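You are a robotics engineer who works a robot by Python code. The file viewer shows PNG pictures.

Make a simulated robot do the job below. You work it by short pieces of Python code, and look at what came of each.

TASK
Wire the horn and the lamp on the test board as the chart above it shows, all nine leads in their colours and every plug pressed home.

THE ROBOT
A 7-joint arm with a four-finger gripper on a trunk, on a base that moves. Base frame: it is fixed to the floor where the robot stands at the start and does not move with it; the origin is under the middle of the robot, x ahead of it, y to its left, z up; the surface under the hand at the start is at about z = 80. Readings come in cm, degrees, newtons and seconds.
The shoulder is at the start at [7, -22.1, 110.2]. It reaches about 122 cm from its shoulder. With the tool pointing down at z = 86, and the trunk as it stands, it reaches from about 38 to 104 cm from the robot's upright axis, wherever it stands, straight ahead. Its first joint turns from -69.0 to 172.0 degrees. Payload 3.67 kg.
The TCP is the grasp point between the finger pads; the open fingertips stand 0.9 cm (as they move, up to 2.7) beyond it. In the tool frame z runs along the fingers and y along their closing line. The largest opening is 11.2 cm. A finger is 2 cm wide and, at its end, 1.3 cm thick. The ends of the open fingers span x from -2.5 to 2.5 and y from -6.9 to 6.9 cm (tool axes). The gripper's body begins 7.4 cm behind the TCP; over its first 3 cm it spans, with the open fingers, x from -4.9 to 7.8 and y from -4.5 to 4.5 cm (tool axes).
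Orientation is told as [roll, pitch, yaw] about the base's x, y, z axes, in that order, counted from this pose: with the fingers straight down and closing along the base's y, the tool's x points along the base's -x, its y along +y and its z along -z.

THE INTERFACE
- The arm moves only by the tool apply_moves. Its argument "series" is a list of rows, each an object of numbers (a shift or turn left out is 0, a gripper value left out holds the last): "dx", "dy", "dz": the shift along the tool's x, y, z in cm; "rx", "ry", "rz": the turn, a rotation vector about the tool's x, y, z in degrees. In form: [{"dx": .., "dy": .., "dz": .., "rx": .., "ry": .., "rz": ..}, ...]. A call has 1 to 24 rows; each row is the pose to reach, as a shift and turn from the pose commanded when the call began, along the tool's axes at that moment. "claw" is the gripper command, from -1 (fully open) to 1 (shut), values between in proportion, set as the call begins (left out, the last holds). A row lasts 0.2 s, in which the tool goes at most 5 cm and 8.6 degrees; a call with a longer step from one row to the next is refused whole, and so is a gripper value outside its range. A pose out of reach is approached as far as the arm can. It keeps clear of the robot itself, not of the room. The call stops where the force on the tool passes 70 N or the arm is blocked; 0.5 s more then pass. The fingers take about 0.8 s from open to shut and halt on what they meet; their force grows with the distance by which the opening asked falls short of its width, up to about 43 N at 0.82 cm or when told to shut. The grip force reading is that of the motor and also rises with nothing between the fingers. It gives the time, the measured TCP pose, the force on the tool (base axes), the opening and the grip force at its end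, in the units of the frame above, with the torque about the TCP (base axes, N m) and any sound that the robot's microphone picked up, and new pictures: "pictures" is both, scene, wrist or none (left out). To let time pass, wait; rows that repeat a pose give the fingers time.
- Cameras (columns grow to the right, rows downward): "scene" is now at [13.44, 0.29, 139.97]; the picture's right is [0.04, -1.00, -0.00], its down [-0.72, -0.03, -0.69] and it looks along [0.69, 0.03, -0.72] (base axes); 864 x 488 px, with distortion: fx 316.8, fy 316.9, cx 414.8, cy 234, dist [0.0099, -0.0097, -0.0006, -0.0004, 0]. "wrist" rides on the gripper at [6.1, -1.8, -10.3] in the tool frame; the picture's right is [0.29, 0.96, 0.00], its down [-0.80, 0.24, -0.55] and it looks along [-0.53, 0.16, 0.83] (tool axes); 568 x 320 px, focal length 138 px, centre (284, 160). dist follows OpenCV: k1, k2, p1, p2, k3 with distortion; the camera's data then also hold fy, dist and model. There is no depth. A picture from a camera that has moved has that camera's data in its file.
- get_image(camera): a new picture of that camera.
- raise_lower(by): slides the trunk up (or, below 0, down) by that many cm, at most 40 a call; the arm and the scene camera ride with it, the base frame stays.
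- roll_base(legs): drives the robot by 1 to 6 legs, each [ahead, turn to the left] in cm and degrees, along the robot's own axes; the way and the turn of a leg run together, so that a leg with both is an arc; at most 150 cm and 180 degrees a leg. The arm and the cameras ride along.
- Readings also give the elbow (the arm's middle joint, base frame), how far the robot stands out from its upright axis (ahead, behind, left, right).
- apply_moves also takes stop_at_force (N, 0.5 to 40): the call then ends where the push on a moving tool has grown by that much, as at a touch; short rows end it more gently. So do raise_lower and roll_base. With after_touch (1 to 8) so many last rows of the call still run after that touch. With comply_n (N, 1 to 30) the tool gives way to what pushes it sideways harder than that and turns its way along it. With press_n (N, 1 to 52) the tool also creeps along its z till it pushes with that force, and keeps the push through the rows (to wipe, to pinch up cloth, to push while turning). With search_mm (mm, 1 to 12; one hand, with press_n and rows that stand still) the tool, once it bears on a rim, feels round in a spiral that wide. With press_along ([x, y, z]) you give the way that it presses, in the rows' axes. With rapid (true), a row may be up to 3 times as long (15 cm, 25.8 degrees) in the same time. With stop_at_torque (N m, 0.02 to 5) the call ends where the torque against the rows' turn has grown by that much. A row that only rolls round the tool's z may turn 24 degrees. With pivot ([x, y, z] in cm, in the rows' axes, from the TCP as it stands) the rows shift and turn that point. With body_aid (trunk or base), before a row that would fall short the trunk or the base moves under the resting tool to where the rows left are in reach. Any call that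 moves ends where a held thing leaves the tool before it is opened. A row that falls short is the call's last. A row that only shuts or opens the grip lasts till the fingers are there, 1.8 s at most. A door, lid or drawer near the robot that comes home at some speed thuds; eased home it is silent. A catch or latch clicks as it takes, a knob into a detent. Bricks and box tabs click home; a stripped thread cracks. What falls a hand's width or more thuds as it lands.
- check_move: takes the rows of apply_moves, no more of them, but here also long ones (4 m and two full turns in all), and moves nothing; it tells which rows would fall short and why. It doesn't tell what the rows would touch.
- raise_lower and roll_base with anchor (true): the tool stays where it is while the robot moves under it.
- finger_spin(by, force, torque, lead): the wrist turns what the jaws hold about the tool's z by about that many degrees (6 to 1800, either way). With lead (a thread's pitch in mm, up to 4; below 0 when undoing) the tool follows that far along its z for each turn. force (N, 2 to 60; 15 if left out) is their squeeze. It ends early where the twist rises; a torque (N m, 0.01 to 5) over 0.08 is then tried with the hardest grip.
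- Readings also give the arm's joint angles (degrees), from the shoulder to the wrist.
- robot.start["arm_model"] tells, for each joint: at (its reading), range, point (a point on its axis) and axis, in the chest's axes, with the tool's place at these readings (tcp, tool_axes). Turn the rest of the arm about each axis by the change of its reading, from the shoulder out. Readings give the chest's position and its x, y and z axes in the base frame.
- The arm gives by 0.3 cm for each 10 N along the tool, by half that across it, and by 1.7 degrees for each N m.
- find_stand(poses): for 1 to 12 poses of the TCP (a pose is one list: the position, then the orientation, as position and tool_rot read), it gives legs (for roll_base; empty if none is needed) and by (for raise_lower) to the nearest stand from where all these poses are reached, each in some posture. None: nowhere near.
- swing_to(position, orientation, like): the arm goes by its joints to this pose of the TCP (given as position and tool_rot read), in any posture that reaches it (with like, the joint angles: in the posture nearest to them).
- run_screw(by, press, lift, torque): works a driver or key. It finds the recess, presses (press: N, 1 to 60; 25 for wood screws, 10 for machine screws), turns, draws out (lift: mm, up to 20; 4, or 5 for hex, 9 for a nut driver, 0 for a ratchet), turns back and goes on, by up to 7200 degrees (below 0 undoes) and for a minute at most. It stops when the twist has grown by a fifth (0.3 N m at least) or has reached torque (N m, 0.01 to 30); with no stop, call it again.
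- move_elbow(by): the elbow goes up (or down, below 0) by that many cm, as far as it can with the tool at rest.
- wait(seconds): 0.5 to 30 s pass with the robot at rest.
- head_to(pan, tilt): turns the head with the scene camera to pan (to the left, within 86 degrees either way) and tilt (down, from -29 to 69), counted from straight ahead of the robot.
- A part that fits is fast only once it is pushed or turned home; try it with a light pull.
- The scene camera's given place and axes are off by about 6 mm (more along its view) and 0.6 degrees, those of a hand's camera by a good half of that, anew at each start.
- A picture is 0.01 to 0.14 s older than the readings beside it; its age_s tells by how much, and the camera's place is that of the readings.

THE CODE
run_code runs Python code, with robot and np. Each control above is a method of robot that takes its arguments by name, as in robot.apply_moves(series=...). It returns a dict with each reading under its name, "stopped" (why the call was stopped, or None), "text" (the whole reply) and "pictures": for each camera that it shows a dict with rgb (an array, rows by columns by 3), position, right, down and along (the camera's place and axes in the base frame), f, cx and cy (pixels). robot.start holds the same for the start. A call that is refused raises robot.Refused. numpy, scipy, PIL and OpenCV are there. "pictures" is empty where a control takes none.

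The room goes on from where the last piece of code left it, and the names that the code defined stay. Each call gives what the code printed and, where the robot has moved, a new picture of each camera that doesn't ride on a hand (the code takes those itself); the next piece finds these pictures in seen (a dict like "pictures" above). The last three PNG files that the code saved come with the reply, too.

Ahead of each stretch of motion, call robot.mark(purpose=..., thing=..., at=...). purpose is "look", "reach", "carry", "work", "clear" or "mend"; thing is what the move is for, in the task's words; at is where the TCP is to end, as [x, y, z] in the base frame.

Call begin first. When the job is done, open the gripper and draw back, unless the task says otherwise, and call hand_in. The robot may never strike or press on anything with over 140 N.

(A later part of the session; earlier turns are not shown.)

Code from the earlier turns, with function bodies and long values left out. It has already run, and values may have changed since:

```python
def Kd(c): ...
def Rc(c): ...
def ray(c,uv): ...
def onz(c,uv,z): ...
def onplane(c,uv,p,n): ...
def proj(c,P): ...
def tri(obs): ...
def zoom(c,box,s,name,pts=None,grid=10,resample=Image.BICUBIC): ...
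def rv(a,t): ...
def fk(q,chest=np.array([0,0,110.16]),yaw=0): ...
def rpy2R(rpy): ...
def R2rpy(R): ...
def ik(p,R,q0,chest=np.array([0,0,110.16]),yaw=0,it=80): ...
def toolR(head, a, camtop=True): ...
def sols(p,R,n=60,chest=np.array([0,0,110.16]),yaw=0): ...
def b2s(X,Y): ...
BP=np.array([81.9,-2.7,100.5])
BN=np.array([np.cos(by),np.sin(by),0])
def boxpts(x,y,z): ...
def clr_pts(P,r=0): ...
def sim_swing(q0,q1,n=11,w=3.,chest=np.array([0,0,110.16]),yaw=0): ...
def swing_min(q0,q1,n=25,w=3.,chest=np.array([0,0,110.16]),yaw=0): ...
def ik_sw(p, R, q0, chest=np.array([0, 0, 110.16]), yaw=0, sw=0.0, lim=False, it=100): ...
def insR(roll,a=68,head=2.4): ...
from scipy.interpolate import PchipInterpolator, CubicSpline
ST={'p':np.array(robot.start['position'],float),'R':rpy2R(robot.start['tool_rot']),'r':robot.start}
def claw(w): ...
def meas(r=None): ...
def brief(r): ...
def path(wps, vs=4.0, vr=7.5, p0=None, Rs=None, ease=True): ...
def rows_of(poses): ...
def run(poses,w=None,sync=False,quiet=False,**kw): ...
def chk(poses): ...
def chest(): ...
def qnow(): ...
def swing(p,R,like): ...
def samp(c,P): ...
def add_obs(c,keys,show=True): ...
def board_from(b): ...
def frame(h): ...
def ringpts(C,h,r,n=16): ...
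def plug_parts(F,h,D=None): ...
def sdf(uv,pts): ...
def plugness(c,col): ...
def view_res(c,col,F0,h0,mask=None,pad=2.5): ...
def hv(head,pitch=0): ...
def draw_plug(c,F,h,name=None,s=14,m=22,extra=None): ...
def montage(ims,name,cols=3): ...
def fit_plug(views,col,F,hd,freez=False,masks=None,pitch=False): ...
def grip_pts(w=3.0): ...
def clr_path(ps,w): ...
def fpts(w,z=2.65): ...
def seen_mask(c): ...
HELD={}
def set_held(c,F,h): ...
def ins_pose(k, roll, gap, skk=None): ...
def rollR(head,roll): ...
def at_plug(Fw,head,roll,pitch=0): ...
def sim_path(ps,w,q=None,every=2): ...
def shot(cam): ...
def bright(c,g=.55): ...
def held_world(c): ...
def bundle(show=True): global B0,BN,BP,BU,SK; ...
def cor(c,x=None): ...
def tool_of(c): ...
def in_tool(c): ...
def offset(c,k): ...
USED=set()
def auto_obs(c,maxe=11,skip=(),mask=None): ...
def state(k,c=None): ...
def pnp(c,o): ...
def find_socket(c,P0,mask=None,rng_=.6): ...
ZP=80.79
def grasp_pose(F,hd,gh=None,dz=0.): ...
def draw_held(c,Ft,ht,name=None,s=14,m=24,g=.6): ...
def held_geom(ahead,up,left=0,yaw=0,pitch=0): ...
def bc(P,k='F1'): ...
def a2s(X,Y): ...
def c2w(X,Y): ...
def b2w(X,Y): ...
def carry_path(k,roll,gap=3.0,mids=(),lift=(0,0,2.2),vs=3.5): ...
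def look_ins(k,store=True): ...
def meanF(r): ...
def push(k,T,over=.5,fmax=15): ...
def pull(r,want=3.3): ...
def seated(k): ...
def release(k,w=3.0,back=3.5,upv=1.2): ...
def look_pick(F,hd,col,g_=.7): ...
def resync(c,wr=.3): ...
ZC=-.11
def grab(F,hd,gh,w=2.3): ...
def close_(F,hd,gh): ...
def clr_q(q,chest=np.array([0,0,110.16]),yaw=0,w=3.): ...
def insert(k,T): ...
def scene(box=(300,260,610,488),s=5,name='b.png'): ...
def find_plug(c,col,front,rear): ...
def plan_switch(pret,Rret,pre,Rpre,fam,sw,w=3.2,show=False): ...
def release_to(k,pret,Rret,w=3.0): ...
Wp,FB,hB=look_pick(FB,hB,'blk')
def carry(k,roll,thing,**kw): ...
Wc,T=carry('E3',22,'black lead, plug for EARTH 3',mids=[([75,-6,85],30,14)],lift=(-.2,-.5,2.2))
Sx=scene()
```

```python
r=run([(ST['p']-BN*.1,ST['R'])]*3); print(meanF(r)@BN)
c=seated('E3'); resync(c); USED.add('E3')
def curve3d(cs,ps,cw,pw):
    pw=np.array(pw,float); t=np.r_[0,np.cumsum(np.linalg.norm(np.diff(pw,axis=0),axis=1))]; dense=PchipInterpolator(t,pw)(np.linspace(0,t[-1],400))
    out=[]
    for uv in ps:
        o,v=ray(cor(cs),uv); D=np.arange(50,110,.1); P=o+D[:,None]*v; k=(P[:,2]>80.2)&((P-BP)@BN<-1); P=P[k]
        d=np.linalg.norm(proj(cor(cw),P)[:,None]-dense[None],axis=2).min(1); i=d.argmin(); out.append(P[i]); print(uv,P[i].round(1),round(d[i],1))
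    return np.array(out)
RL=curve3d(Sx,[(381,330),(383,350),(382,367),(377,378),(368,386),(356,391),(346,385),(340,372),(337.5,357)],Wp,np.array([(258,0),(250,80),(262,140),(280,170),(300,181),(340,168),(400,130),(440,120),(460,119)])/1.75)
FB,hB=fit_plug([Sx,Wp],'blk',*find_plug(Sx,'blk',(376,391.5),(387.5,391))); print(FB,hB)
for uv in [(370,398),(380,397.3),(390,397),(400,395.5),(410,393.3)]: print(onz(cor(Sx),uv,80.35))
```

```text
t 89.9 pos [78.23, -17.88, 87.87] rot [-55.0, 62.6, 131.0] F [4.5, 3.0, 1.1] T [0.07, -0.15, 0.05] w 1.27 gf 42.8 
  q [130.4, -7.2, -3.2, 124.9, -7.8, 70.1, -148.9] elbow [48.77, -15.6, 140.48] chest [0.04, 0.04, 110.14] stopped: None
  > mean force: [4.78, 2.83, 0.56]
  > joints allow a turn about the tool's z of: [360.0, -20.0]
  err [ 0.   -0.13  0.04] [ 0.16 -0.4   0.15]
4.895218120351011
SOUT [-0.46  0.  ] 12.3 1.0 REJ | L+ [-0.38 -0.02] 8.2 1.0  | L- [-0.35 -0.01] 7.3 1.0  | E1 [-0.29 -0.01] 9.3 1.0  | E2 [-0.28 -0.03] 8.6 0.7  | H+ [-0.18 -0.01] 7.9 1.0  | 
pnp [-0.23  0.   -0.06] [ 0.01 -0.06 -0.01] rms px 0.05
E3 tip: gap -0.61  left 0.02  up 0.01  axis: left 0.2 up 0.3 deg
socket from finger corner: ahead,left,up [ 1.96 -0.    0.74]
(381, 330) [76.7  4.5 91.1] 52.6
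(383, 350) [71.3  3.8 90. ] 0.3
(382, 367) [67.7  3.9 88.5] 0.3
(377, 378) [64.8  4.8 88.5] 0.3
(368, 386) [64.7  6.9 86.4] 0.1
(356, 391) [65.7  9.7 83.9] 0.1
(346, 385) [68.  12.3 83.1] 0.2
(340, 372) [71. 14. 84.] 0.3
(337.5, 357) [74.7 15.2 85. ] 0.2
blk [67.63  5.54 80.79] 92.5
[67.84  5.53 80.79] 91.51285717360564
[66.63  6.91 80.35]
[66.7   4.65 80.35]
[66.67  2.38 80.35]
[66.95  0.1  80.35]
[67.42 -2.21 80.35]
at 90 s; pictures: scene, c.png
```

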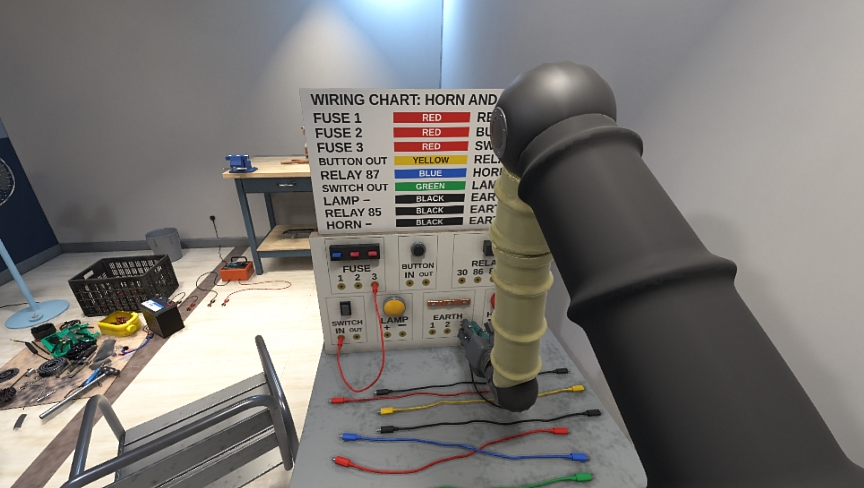

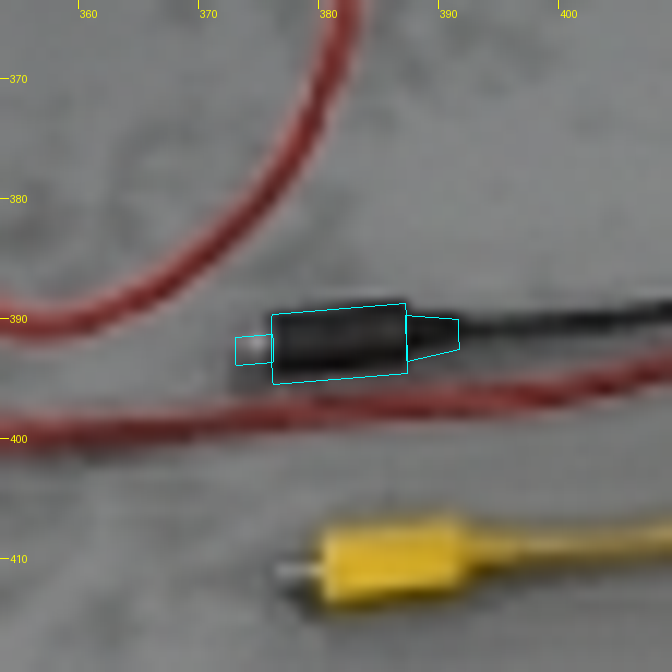

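```python
FB,hB=np.array([67.8,5.53,ZP]),92.
g,Rg=grasp_pose(FB,hB)
def reach(wps,thing,g,w=3.2,vs=4.2):
    ps=path(wps,vs=vs); q=qnow(); m=np.ones(3)*99; el=[]; j7=[]
    for p_,R_ in ps:
        q,ok=ik(p_,R_,q,chest()); a,b=clr_q(q,chest(),0,w); m=np.minimum(m,np.minimum(a,b)); el.append(fk(q,chest())[2][3][1]); j7.append(q[6])
    print(len(ps),'rows; clear',m.round(1),'elbow y',round(min(el)),round(max(el)),'j7',round(min(j7)),round(max(j7)),'end',q.round(0))
    c=chk(ps+[(g,ps[-1][1])])
    if 'every row' not in c['text'] or m.min()<1.2: return None
    robot.mark(purpose='reach',thing=thing,at=g.tolist())
    return run(ps,w=w)
r=release('E3',3.0)
r=reach([(ST['p']+[-4,2.5,2],rollR(20,20)),(g+[-.5,-6,4.5],rollR(75,6)),(g+[0,-1.5,2.4],Rg),(g+[0,0,1.6],Rg)],'black lead, left plug',g)
if r: Wp,FB,hB=look_pick(FB,hB,'blk'); Sx=scene()
```

```text
14 rows; clear [ 1.6  4.7 20.8] elbow y -17 -7 j7 -163 -149 end [ 123.  -18.  -11.  108.  -83.   90. -163.]
15 rows: every row is in reach
t 95.5 pos [67.69, 1.88, 84.93] rot [0.7, 73.1, -87.2] F [-0.3, 0.3, 0.3] T [0.02, 0.01, 0.01] w 3.16 gf 0.1 
  q [124.6, -8.7, -3.7, 108.8, -89.6, 80.6, -163.9] elbow [51.36, -14.71, 135.99] chest [-0.03, 0.01, 110.07] stopped: None
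  > joints allow a turn about the tool's z of: [330.0, 0.0]
  err [-0.24  0.06 -0.07] [ 0.11 -0.2   0.13]
SOUT [0.15 0.06] 8.8 1.0  | L+ [0.12 0.1 ] 6.5 1.0  | L- [0.12 0.11] 6.1 1.0  | 
pnp [-0.04  0.1   0.  ] [0.03 0.04 0.21] rms px 0.03
plug [67.8   5.39 80.79] 92.9 moved [-0.   -0.14  0.  ]
tool-cmd [-0.23  0.07 -0.09] read-cmd [-0.24  0.06 -0.07]
at 95 s; pictures: scene, a.png, b.png
```

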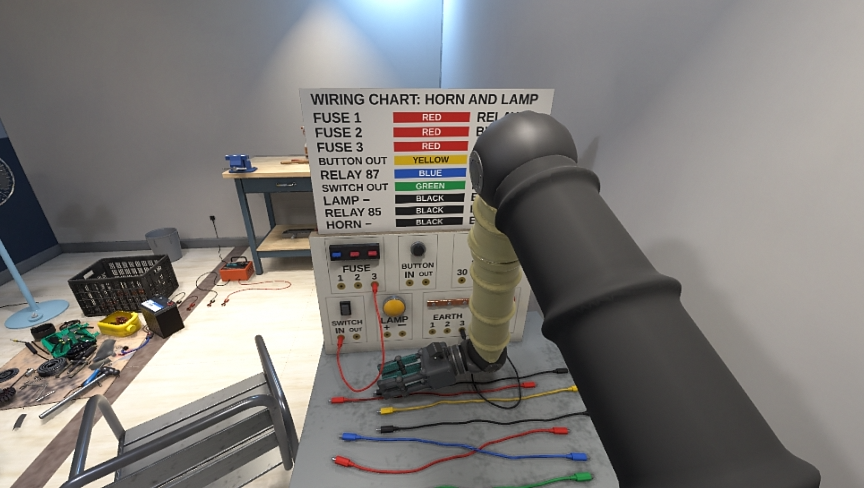

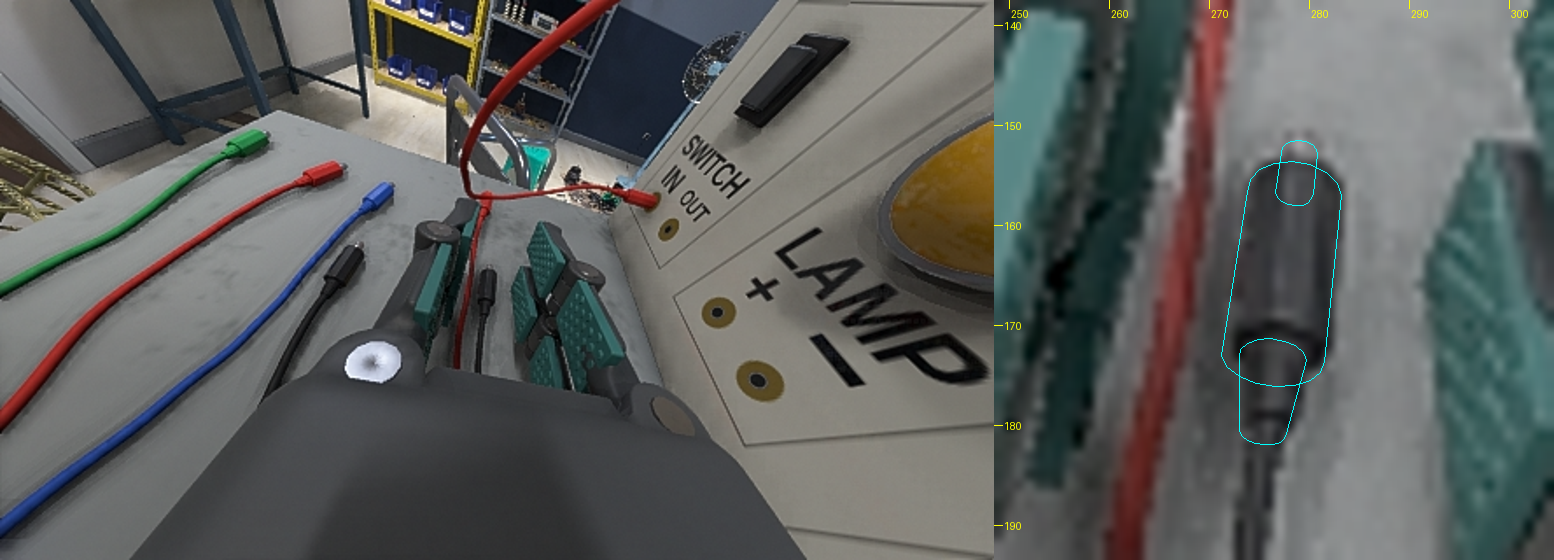

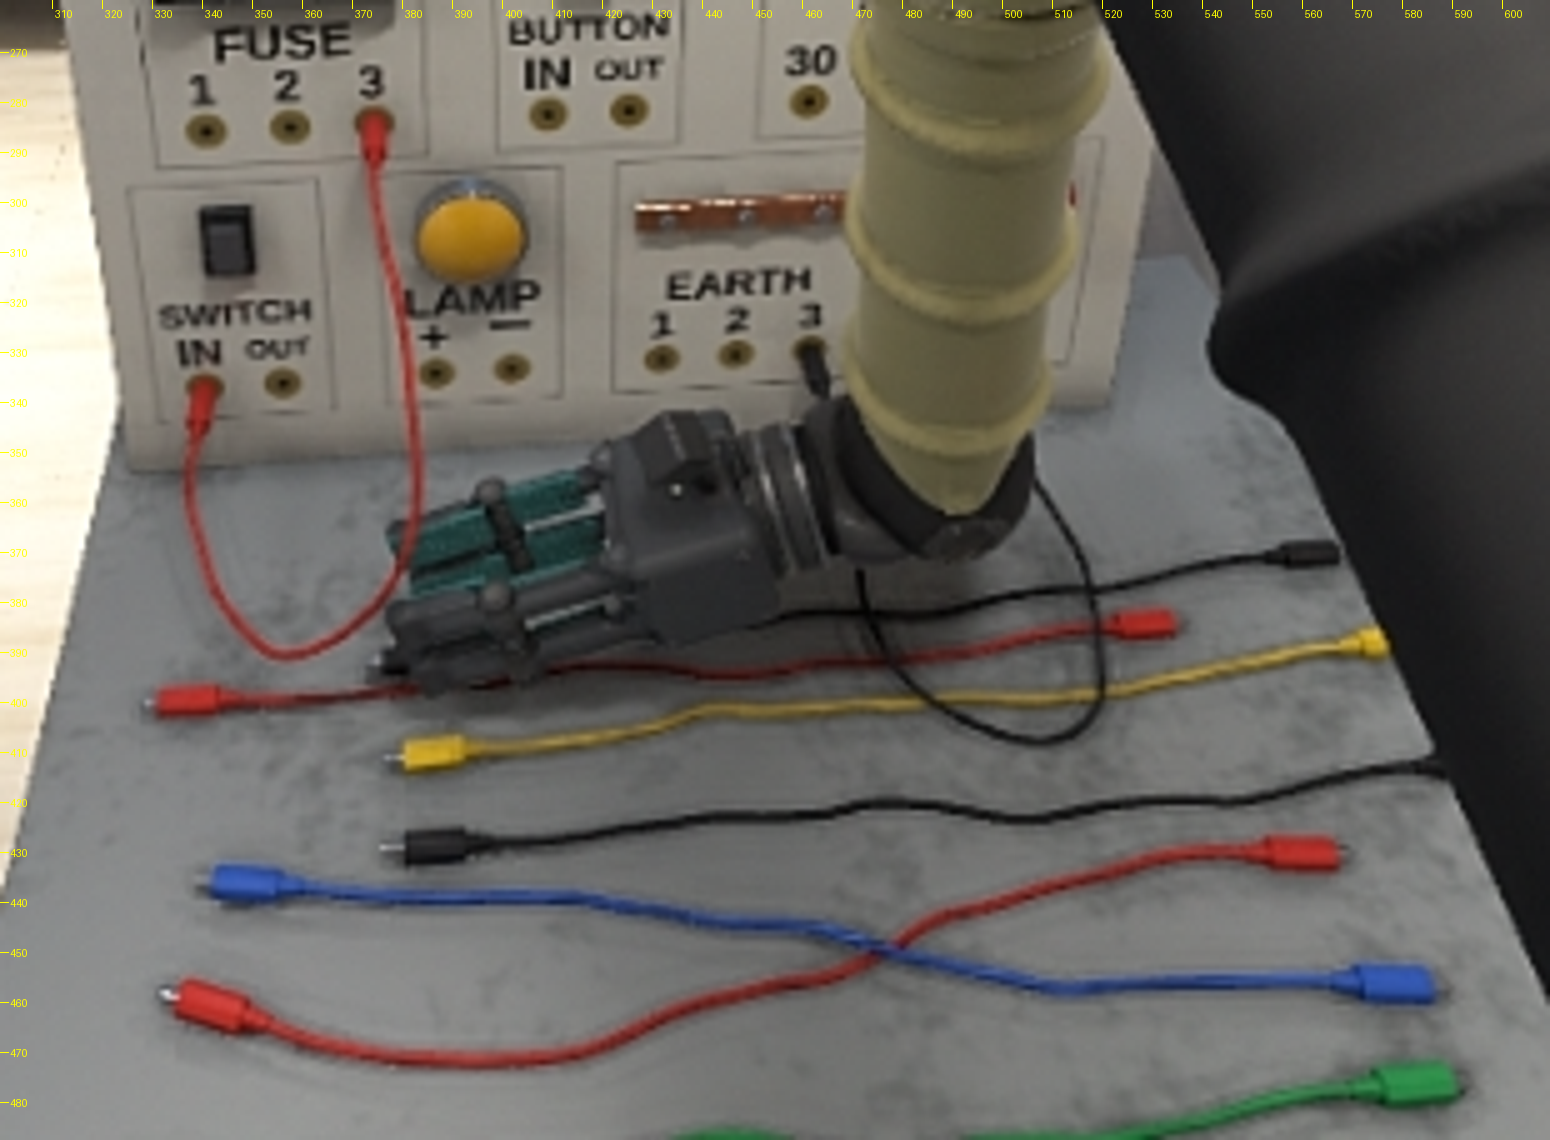

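```python
def scoop(F,hd,side,dist,w=1.75):
    g,Rg=grasp_pose(F,hd,hd,dz=ZC); sd=Rg[:,1]*side; U=np.array([0,0,1.])
    ps=[(g+U*z,Rg) for z in (1.55,1.4,.95,.62,.58)]+[(g+U*.58+sd*dist*t,Rg) for t in (.3,.7,.95)]+[(g+sd*dist+U*z,Rg) for z in (.42,.2,.06,0,0)]
    r=run(ps,w=w,stop_at_force=5)
    c=shot('wrist'); pnp(c,auto_obs(c)); Fn=F+sd*dist
    draw_plug(bright(c,.6),Fn,hv(hd),'b.png',s=14,m=28); return c,Fn
resync(Wp)
c,FB=scoop(FB+np.array([0,.05,0]),hB,+1,1.3)
```

```text
t 98.2 pos [69.29, 1.68, 83.27] rot [0.6, 73.1, -86.7] F [0.1, 0.5, -0.2] T [0.0, -0.02, 0.02] w 1.75 gf 0.1 
  q [122.1, -8.5, -4.2, 105.3, -90.6, 80.9, -162.9] elbow [52.55, -14.82, 134.12] chest [0.03, -0.02, 110.0] stopped: None
  > joints allow a turn about the tool's z of: [330.0, -10.0]
  err [ 0.01 -0.13 -0.02] [ 0.11 -0.17 -0.14]
SOUT [ 0.01 -0.1 ] 9.5 1.0  | L+ [-0.05 -0.07] 6.7 1.0  | L- [-0.08 -0.05] 6.2 1.0  | 
pnp [ 0.06 -0.06  0.07] [0.12 0.1  0.05] rms px 0.03
at 98 s; pictures: scene, b.png
```

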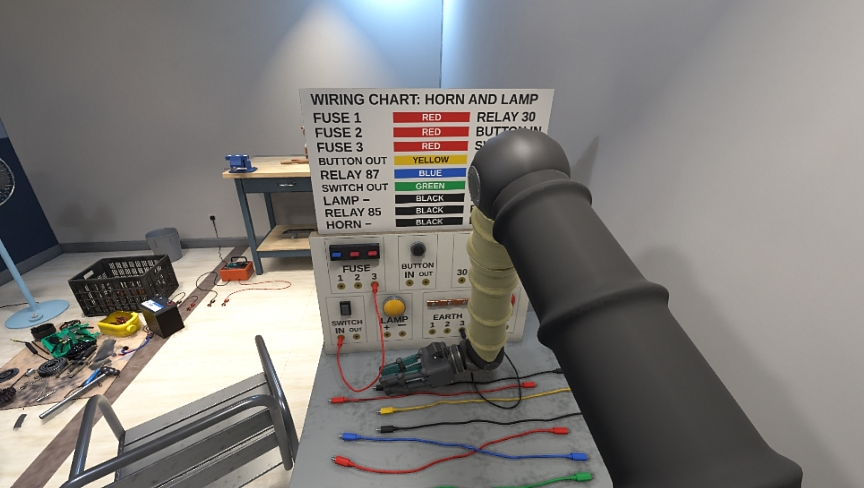

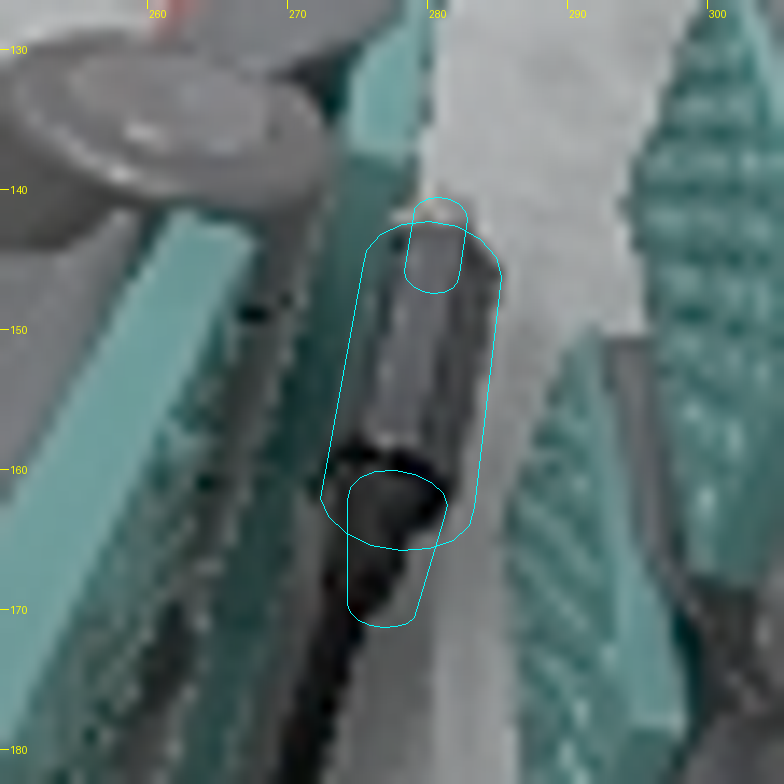

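```python
Wg=close_(FB,hB,hB)
```

```text
t 98.8 pos [69.3, 1.67, 83.25] rot [0.5, 73.1, -86.7] F [-0.4, -1.1, -0.1] T [-0.02, 0.01, 0.02] w 1.28 gf 43.1 
  q [122.1, -8.5, -4.2, 105.3, -90.6, 80.9, -162.9] elbow [52.57, -14.94, 134.39] chest [0.02, -0.01, 110.0] stopped: None
  > mean force: [-0.09, 0.23, 0.01]
  > joints allow a turn about the tool's z of: [330.0, -10.0]
  err [ 0.02 -0.14 -0.04] [ 0.11 -0.14 -0.04]
SOUT [ 0.01 -0.09] 9.8 1.0  | L+ [-0.05 -0.06] 7.0 1.0  | L- [-0.08 -0.05] 6.7 1.0  | 
pnp [ 0.06 -0.06  0.07] [0.1  0.1  0.05] rms px 0.03
corner [69.21  3.62 80.07] tool-cmd [ 0.02 -0.12 -0.03] ahead 1.89 up 0.72
at 99 s; pictures: scene, a.png
```

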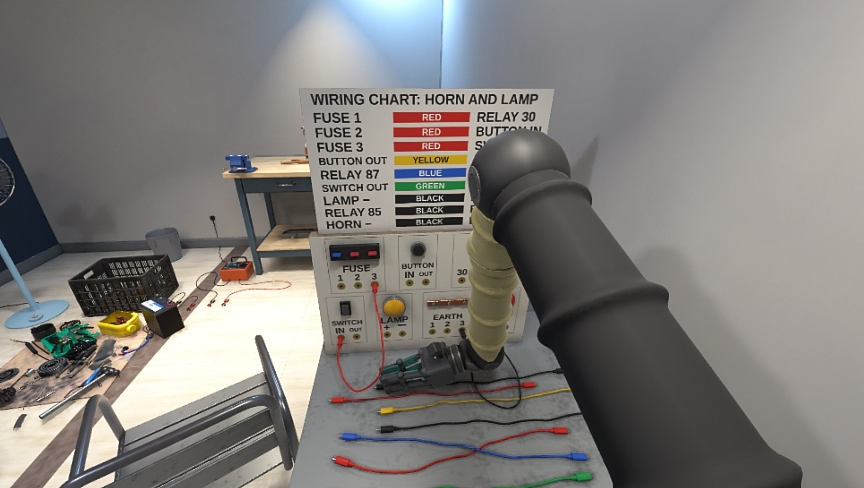

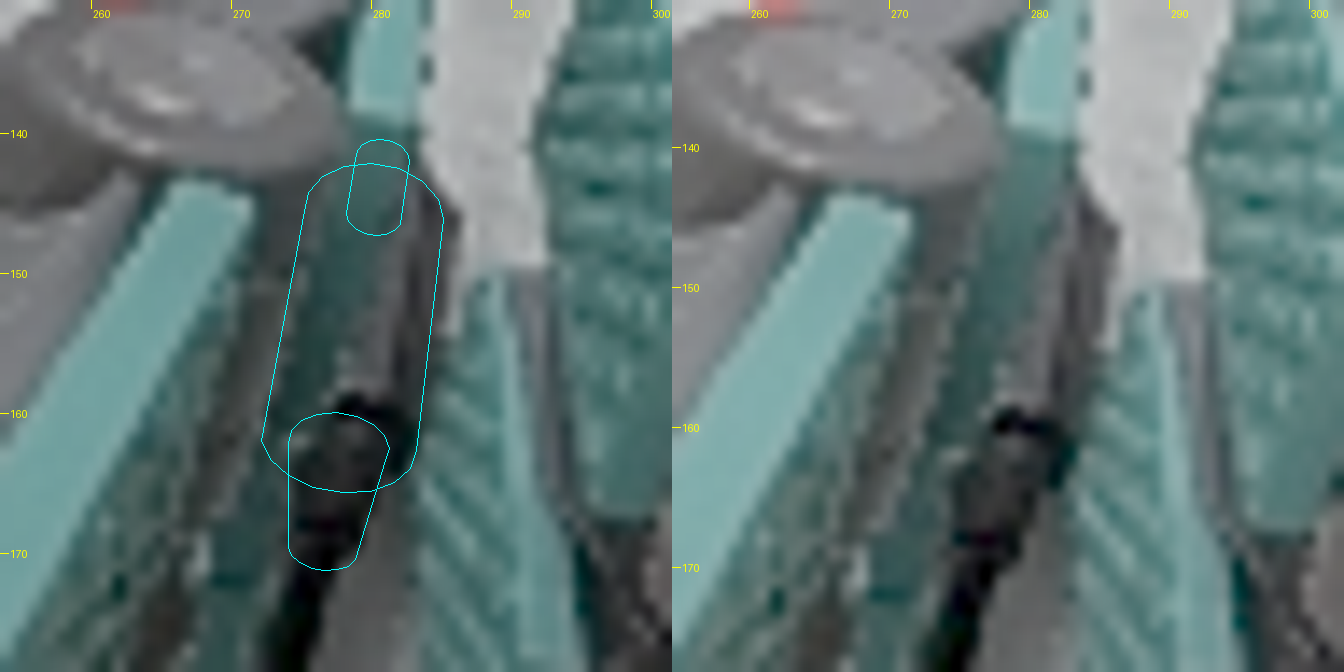

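```python
HELD['F'],HELD['h']=held_geom(1.98,.72,-.1,-2.5)
resync(Wg)
Wc,T=carry('E2',19,'black lead, plug for EARTH 2',mids=[([72.5,2.8,83.6],62,8),([75,-4,85.2],28,16)],lift=(.3,-.3,1.7))
Sx=scene()
```

```text
15 rows; clear [ 2.   3.5 23.4] elbow y -22 -16 j7 -164 -161 end [ 131.   -0.    6.  129.   -5.   72. -164.]
16 rows: every row is in reach
t 102.4 pos [75.14, -13.75, 87.94] rot [-51.4, 65.3, 136.2] F [0.0, 0.3, -0.3] T [-0.01, 0.02, -0.02] w 1.28 gf 42.4 
  q [131.4, -7.1, 1.9, 128.6, -4.7, 72.6, -156.6] elbow [47.87, -15.83, 141.68] chest [0.03, -0.09, 110.03] stopped: None
  > joints allow a turn about the tool's z of: [360.0, -20.0]
  err [-0.04  0.02  0.08] [ 0.09 -0.11 -0.21]
SOUT [-0.09 -0.09] 9.0 1.0  | L+ [-0.05 -0.08] 7.4 1.0  | L- [-0.03 -0.08] 9.9 1.0  | E1 [-0.01 -0.08] 9.1 0.5  | H+ [ 0.04 -0.02] 8.2 1.0  | 
pnp [ 0.02 -0.01 -0.09] [ 0.05 -0.1   0.06] rms px 0.04
E2 tip: gap 2.27  left 0.05  up 0.12  axis: left -0.1 up 0.1 deg
at 102 s; pictures: scene, a.png, b.png
```

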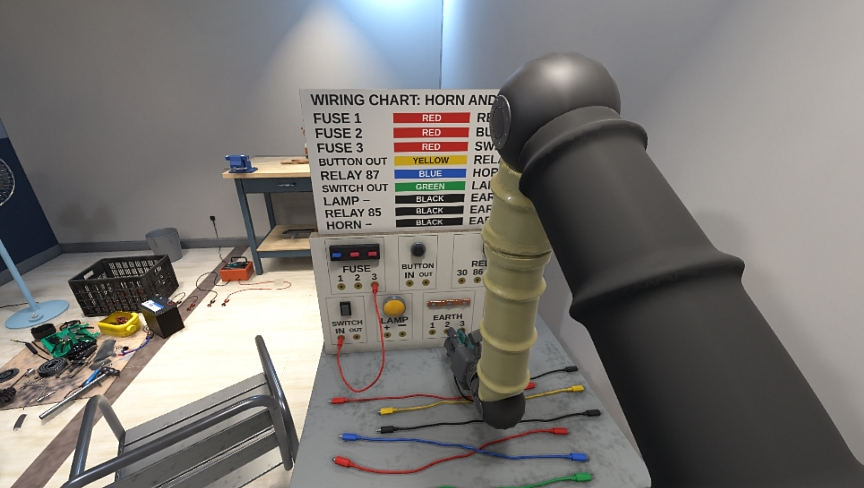

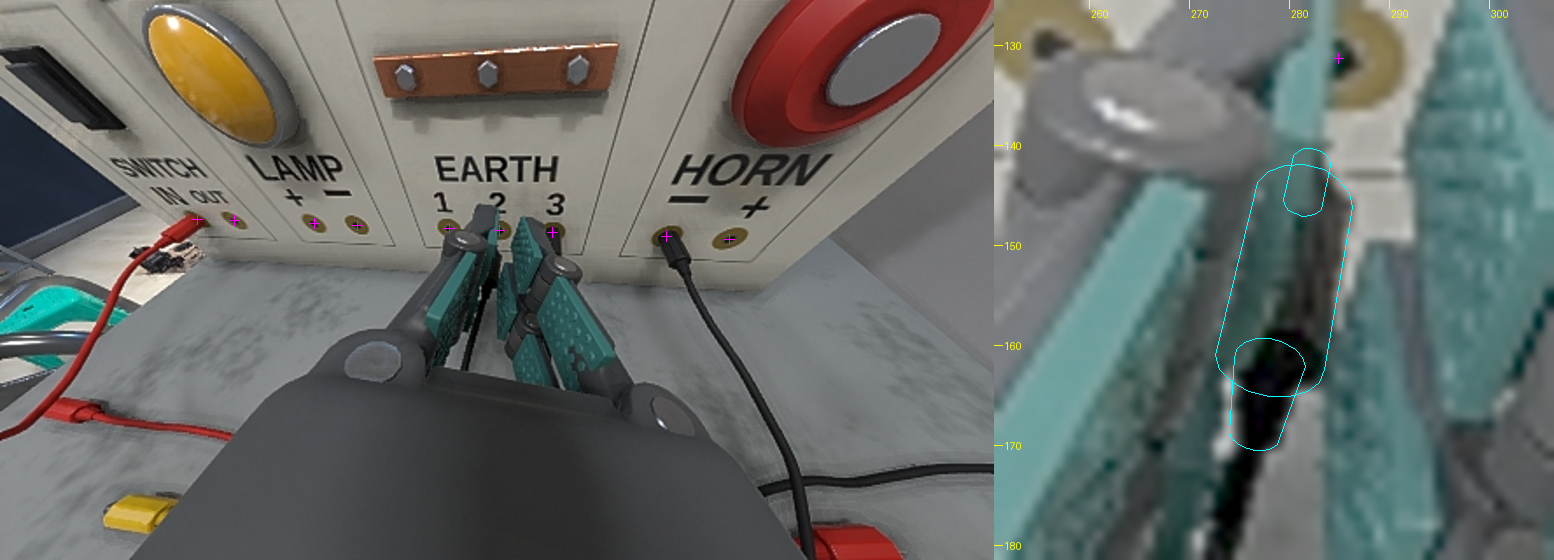

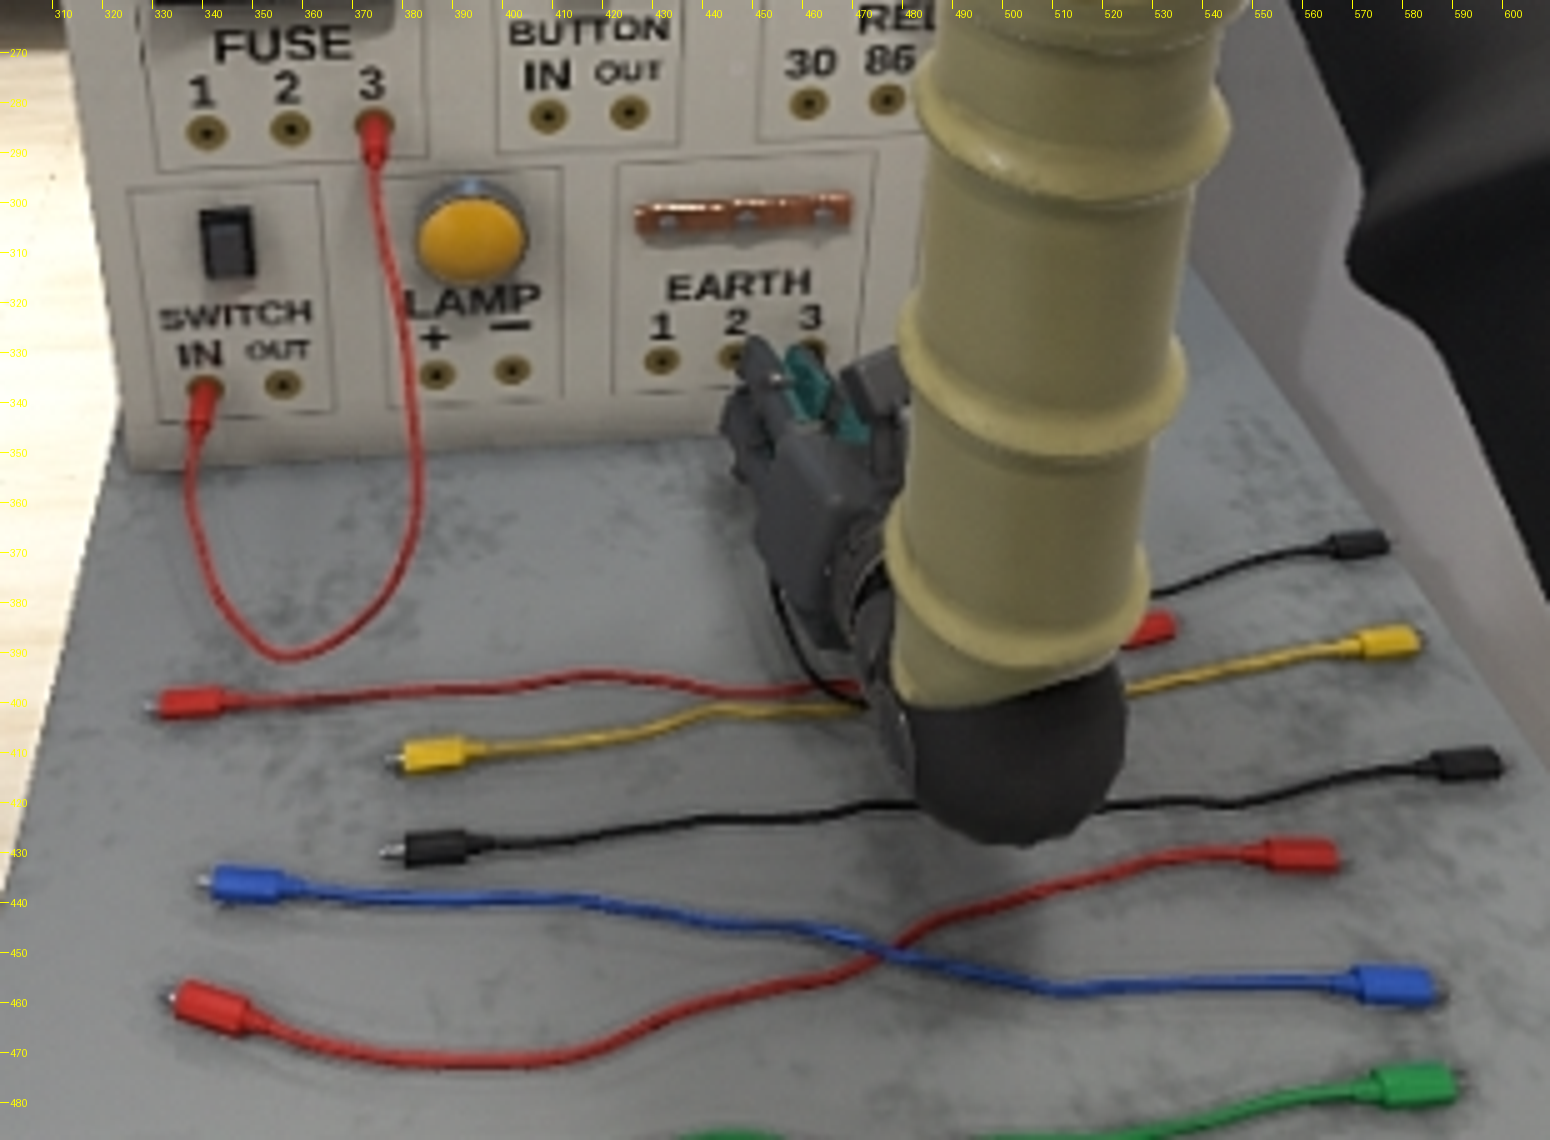

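```python
def pull(r,want=3.3):
    f=-meanF(r)@BN; d=(ST['p']-meas(r)[0])@BN; back=.5*(f*.048+d)+want*.042; p0=ST['p'].copy(); R=ST['R']
    r=run([(p0-BN*back*.6,R)]+[(p0-BN*back,R)]*3,quiet=True); print('pull N',round(meanF(r)@BN,1),[l for l in r['text'].split('\n') if 'heard' in l],r['stopped']); return r
ok=insert('E2',T)
Sx=scene()
```

```text
t 105.3 pos [78.01, -13.71, 87.93] rot [-50.5, 65.0, 137.2] F [-13.3, -2.7, 0.9] T [0.02, 0.23, 0.04] w 1.28 gf 43.2 
  q [130.8, -6.7, 1.7, 124.8, -5.5, 68.7, -156.3] elbow [48.39, -16.21, 141.35] chest [-0.08, -0.07, 110.05] stopped: None
  > joints allow a turn about the tool's z of: [360.0, -20.0]
  > heard: snap
  err [-0.63 -0.03  0.19] [ 0.02  0.36 -0.03]
pull N 3.4 [] None
SOUT [-0.11 -0.19] 9.7 0.9  | L+ [-0.11 -0.17] 7.2 1.0  | L- [-0.1  -0.18] 10.0 1.0  | E1 [-0.12 -0.15] 8.6 0.6  | H+ [-0.14 -0.11] 8.4 1.0  | 
pnp [-0.09 -0.07 -0.07] [ 0.11 -0.12  0.06] rms px 0.02
E2 tip: gap -0.58  left -0.00  up -0.06  axis: left -0.1 up 0.0 deg
socket from finger corner: ahead,left,up [ 2.1  -0.08  0.78]
SEATED
at 106 s; pictures: scene, a.png, b.png
```

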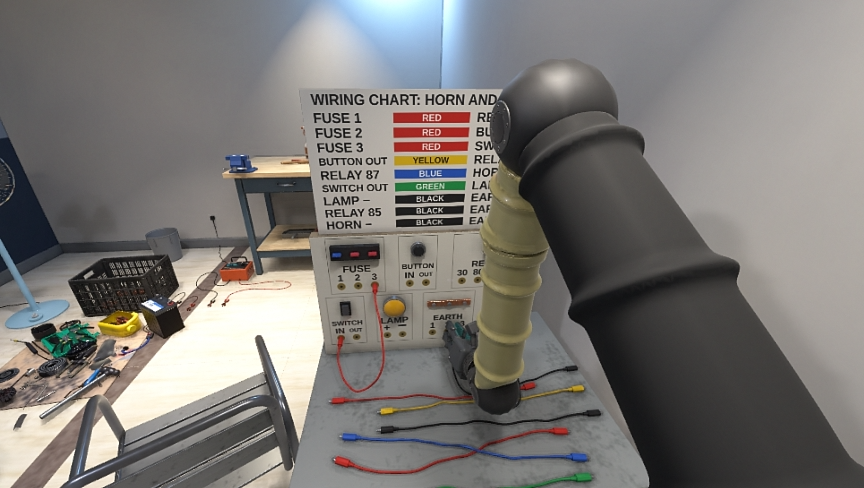

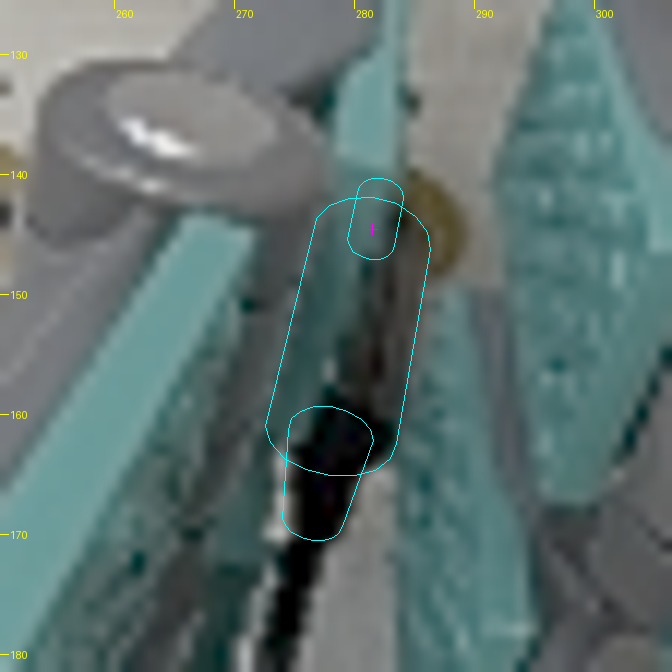

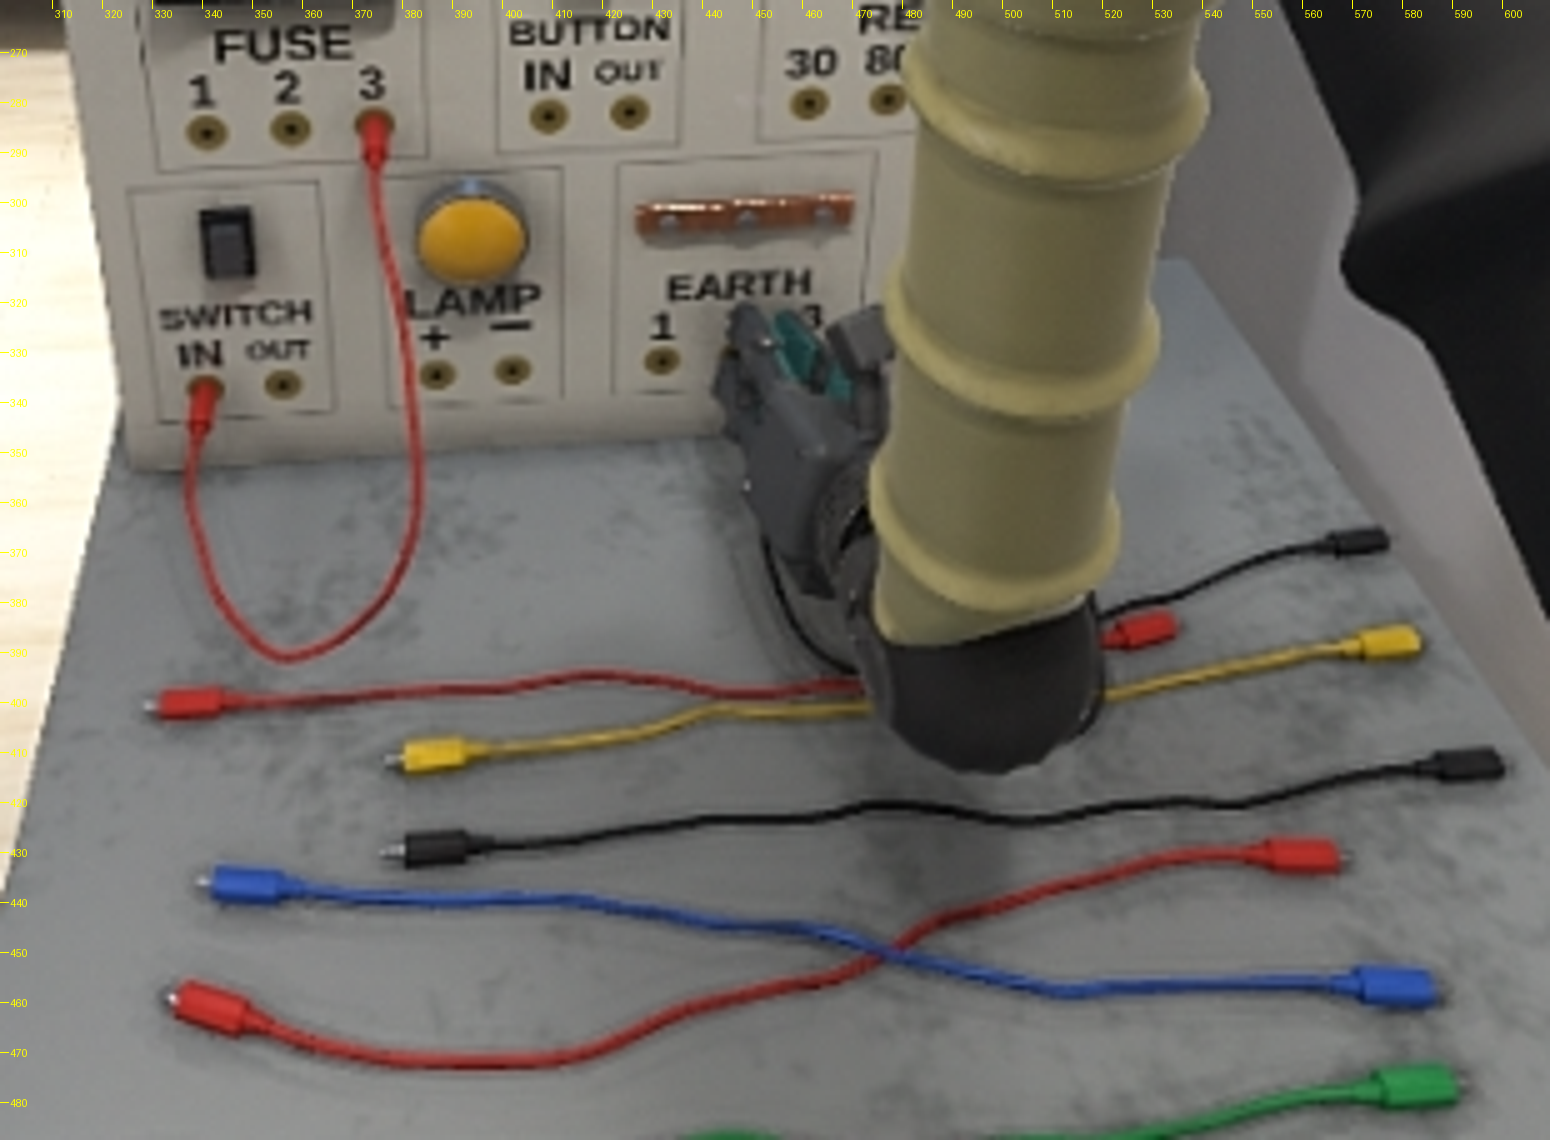

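```python
FB,hB=find_plug(Sx,'blk',(577,367),(565,368))
g,Rg=grasp_pose(FB,hB)
def switch(k,dret,Rret,pre,Rpre,fam,sw,thing,g,w=3.2,wrel=None):
    pret=ST['p']+np.array(dret,float)
    q2=plan_switch(pret,Rret,pre,Rpre,fam,sw,w)
    if wrel: release(k,wrel,back=4); robot.mark(purpose='clear',thing='plug in '+k,at=pret.tolist()); r=run(path([(pret,Rret)],vs=3.8),w=w,quiet=True)
    else: r=release_to(k,pret,Rret,w)
    if r is None or r['stopped']: return None
    q2,ok=ik_sw(pre,Rpre,q2,chest(),sw=sw); m=swing_min(qnow(),q2,30,w,chest()); print(q2.round(0),m.round(1))
    robot.mark(purpose='reach',thing=thing,at=np.array(g).tolist())
    if m.min()>3 and ok: return swing(pre,Rpre,q2)
pre=g+[-4,5,11]; Rpre=rollR(hB+5,-12)
plan_switch(ST['p']+[-9,-2,8],rollR(-5,40),pre,Rpre,'B',0)
```

```text
blk [ 72.54 -44.03  80.79] -84.3
from [ 141.    3.    8.  139.   -0.   75. -146.] to [136.  -5.   5. 115.  97.  75. 147.] True elbow [ 46. -17. 145.] clear [ 8.3  1.9 13.7]
  gripper sweeps [ 55.  -39.3  88.5] [ 77.9 -11.1 107.9]
at 106 s; pictures: c.png
```

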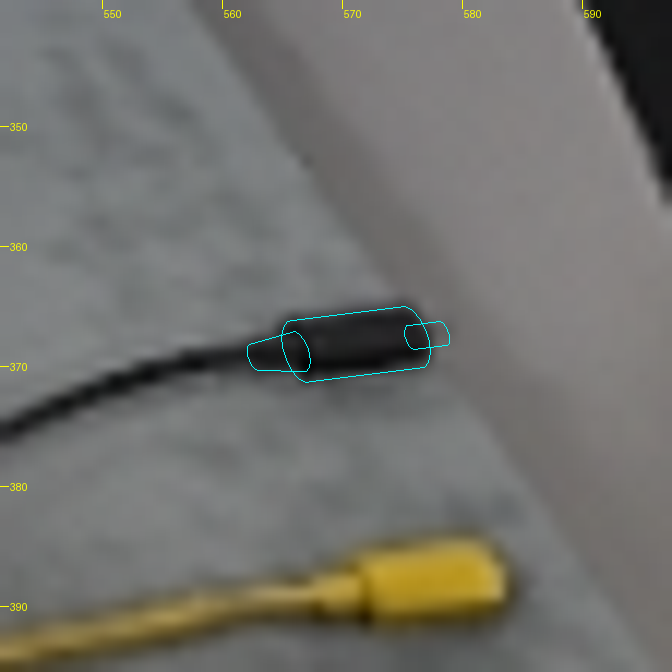

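```python
pre=g+[-7.5,5,11]
r=switch('E2',[-9.5,-2,8],rollR(-5,40),pre,Rpre,'B',0,'black lead, second plug',g,w=2.8)
if r:
    r=reach([(g+[-1,1,4],Rg),(g+[0,0,1.6],Rg)],'black lead, second plug',g,w=3.2)
    if r: Wp,FB,hB=look_pick(FB,hB,'blk'); Sx=scene()
```

```text
from [ 141.    3.    8.  140.   -0.   75. -146.] to [137.  -6.   6. 120.  96.  74. 150.] True elbow [ 45. -17. 146.] clear [ 8.2  3.5 13.9]
  gripper sweeps [ 54.5 -39.1  88.4] [ 76.1 -11.2 107.9]
t 108.6 pos [68.46, -15.74, 95.9] rot [-70.7, 47.1, 110.4] F [-0.5, 1.1, 0.1] T [0.01, 0.04, -0.05] w 2.75 gf 0.0 
  q [141.7, -0.8, 6.0, 140.1, -0.1, 75.3, -141.8] elbow [42.21, -21.22, 148.61] chest [-0.1, -0.06, 110.15] stopped: None
  > joints allow a turn about the tool's z of: [360.0, -30.0]
  err [-0.07 -0.07  0.07] [-0.02  0.06 -0.1 ]
[137.  -6.   6. 120.  96.  74. 150.] [ 8.6  3.8 13.9]
t 116.5 pos [64.64, -35.32, 94.25] rot [36.9, 69.2, 135.8] F [0.3, 0.0, 0.0] T [-0.04, 0.02, 0.02] w 2.75 gf 0.0 
  q [137.1, -5.3, 6.1, 120.1, 95.8, 74.8, 149.7] elbow [44.94, -17.17, 145.43] chest [-0.08, -0.1, 110.15] stopped: None
5 rows; clear [1.6 4.6 9.1] elbow y -20 -17 j7 152 162 end [124.  -3.   1. 106.  93.  72. 162.]
6 rows: every row is in reach
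t 118.1 pos [72.12, -40.47, 85.02] rot [-0.6, 73.0, 95.0] F [0.7, -0.5, 0.0] T [-0.02, -0.02, -0.01] w 3.15 gf 0.1 
  q [124.0, -2.7, 1.0, 106.4, 92.8, 72.4, 161.8] elbow [51.97, -19.48, 136.26] chest [-0.04, -0.05, 110.19] stopped: None
  > joints allow a turn about the tool's z of: [10.0, -330.0]
  err [-0.06 -0.13  0.02] [ 0.02 -0.17 -0.09]

plug [ 72.71 -43.91  80.79] -81.1 moved [0.17 0.12 0.  ]
tool-cmd [-0.   -0.01  0.08] read-cmd [-0.06 -0.13  0.02]
at 118 s; pictures: scene, a.png, b.png
```

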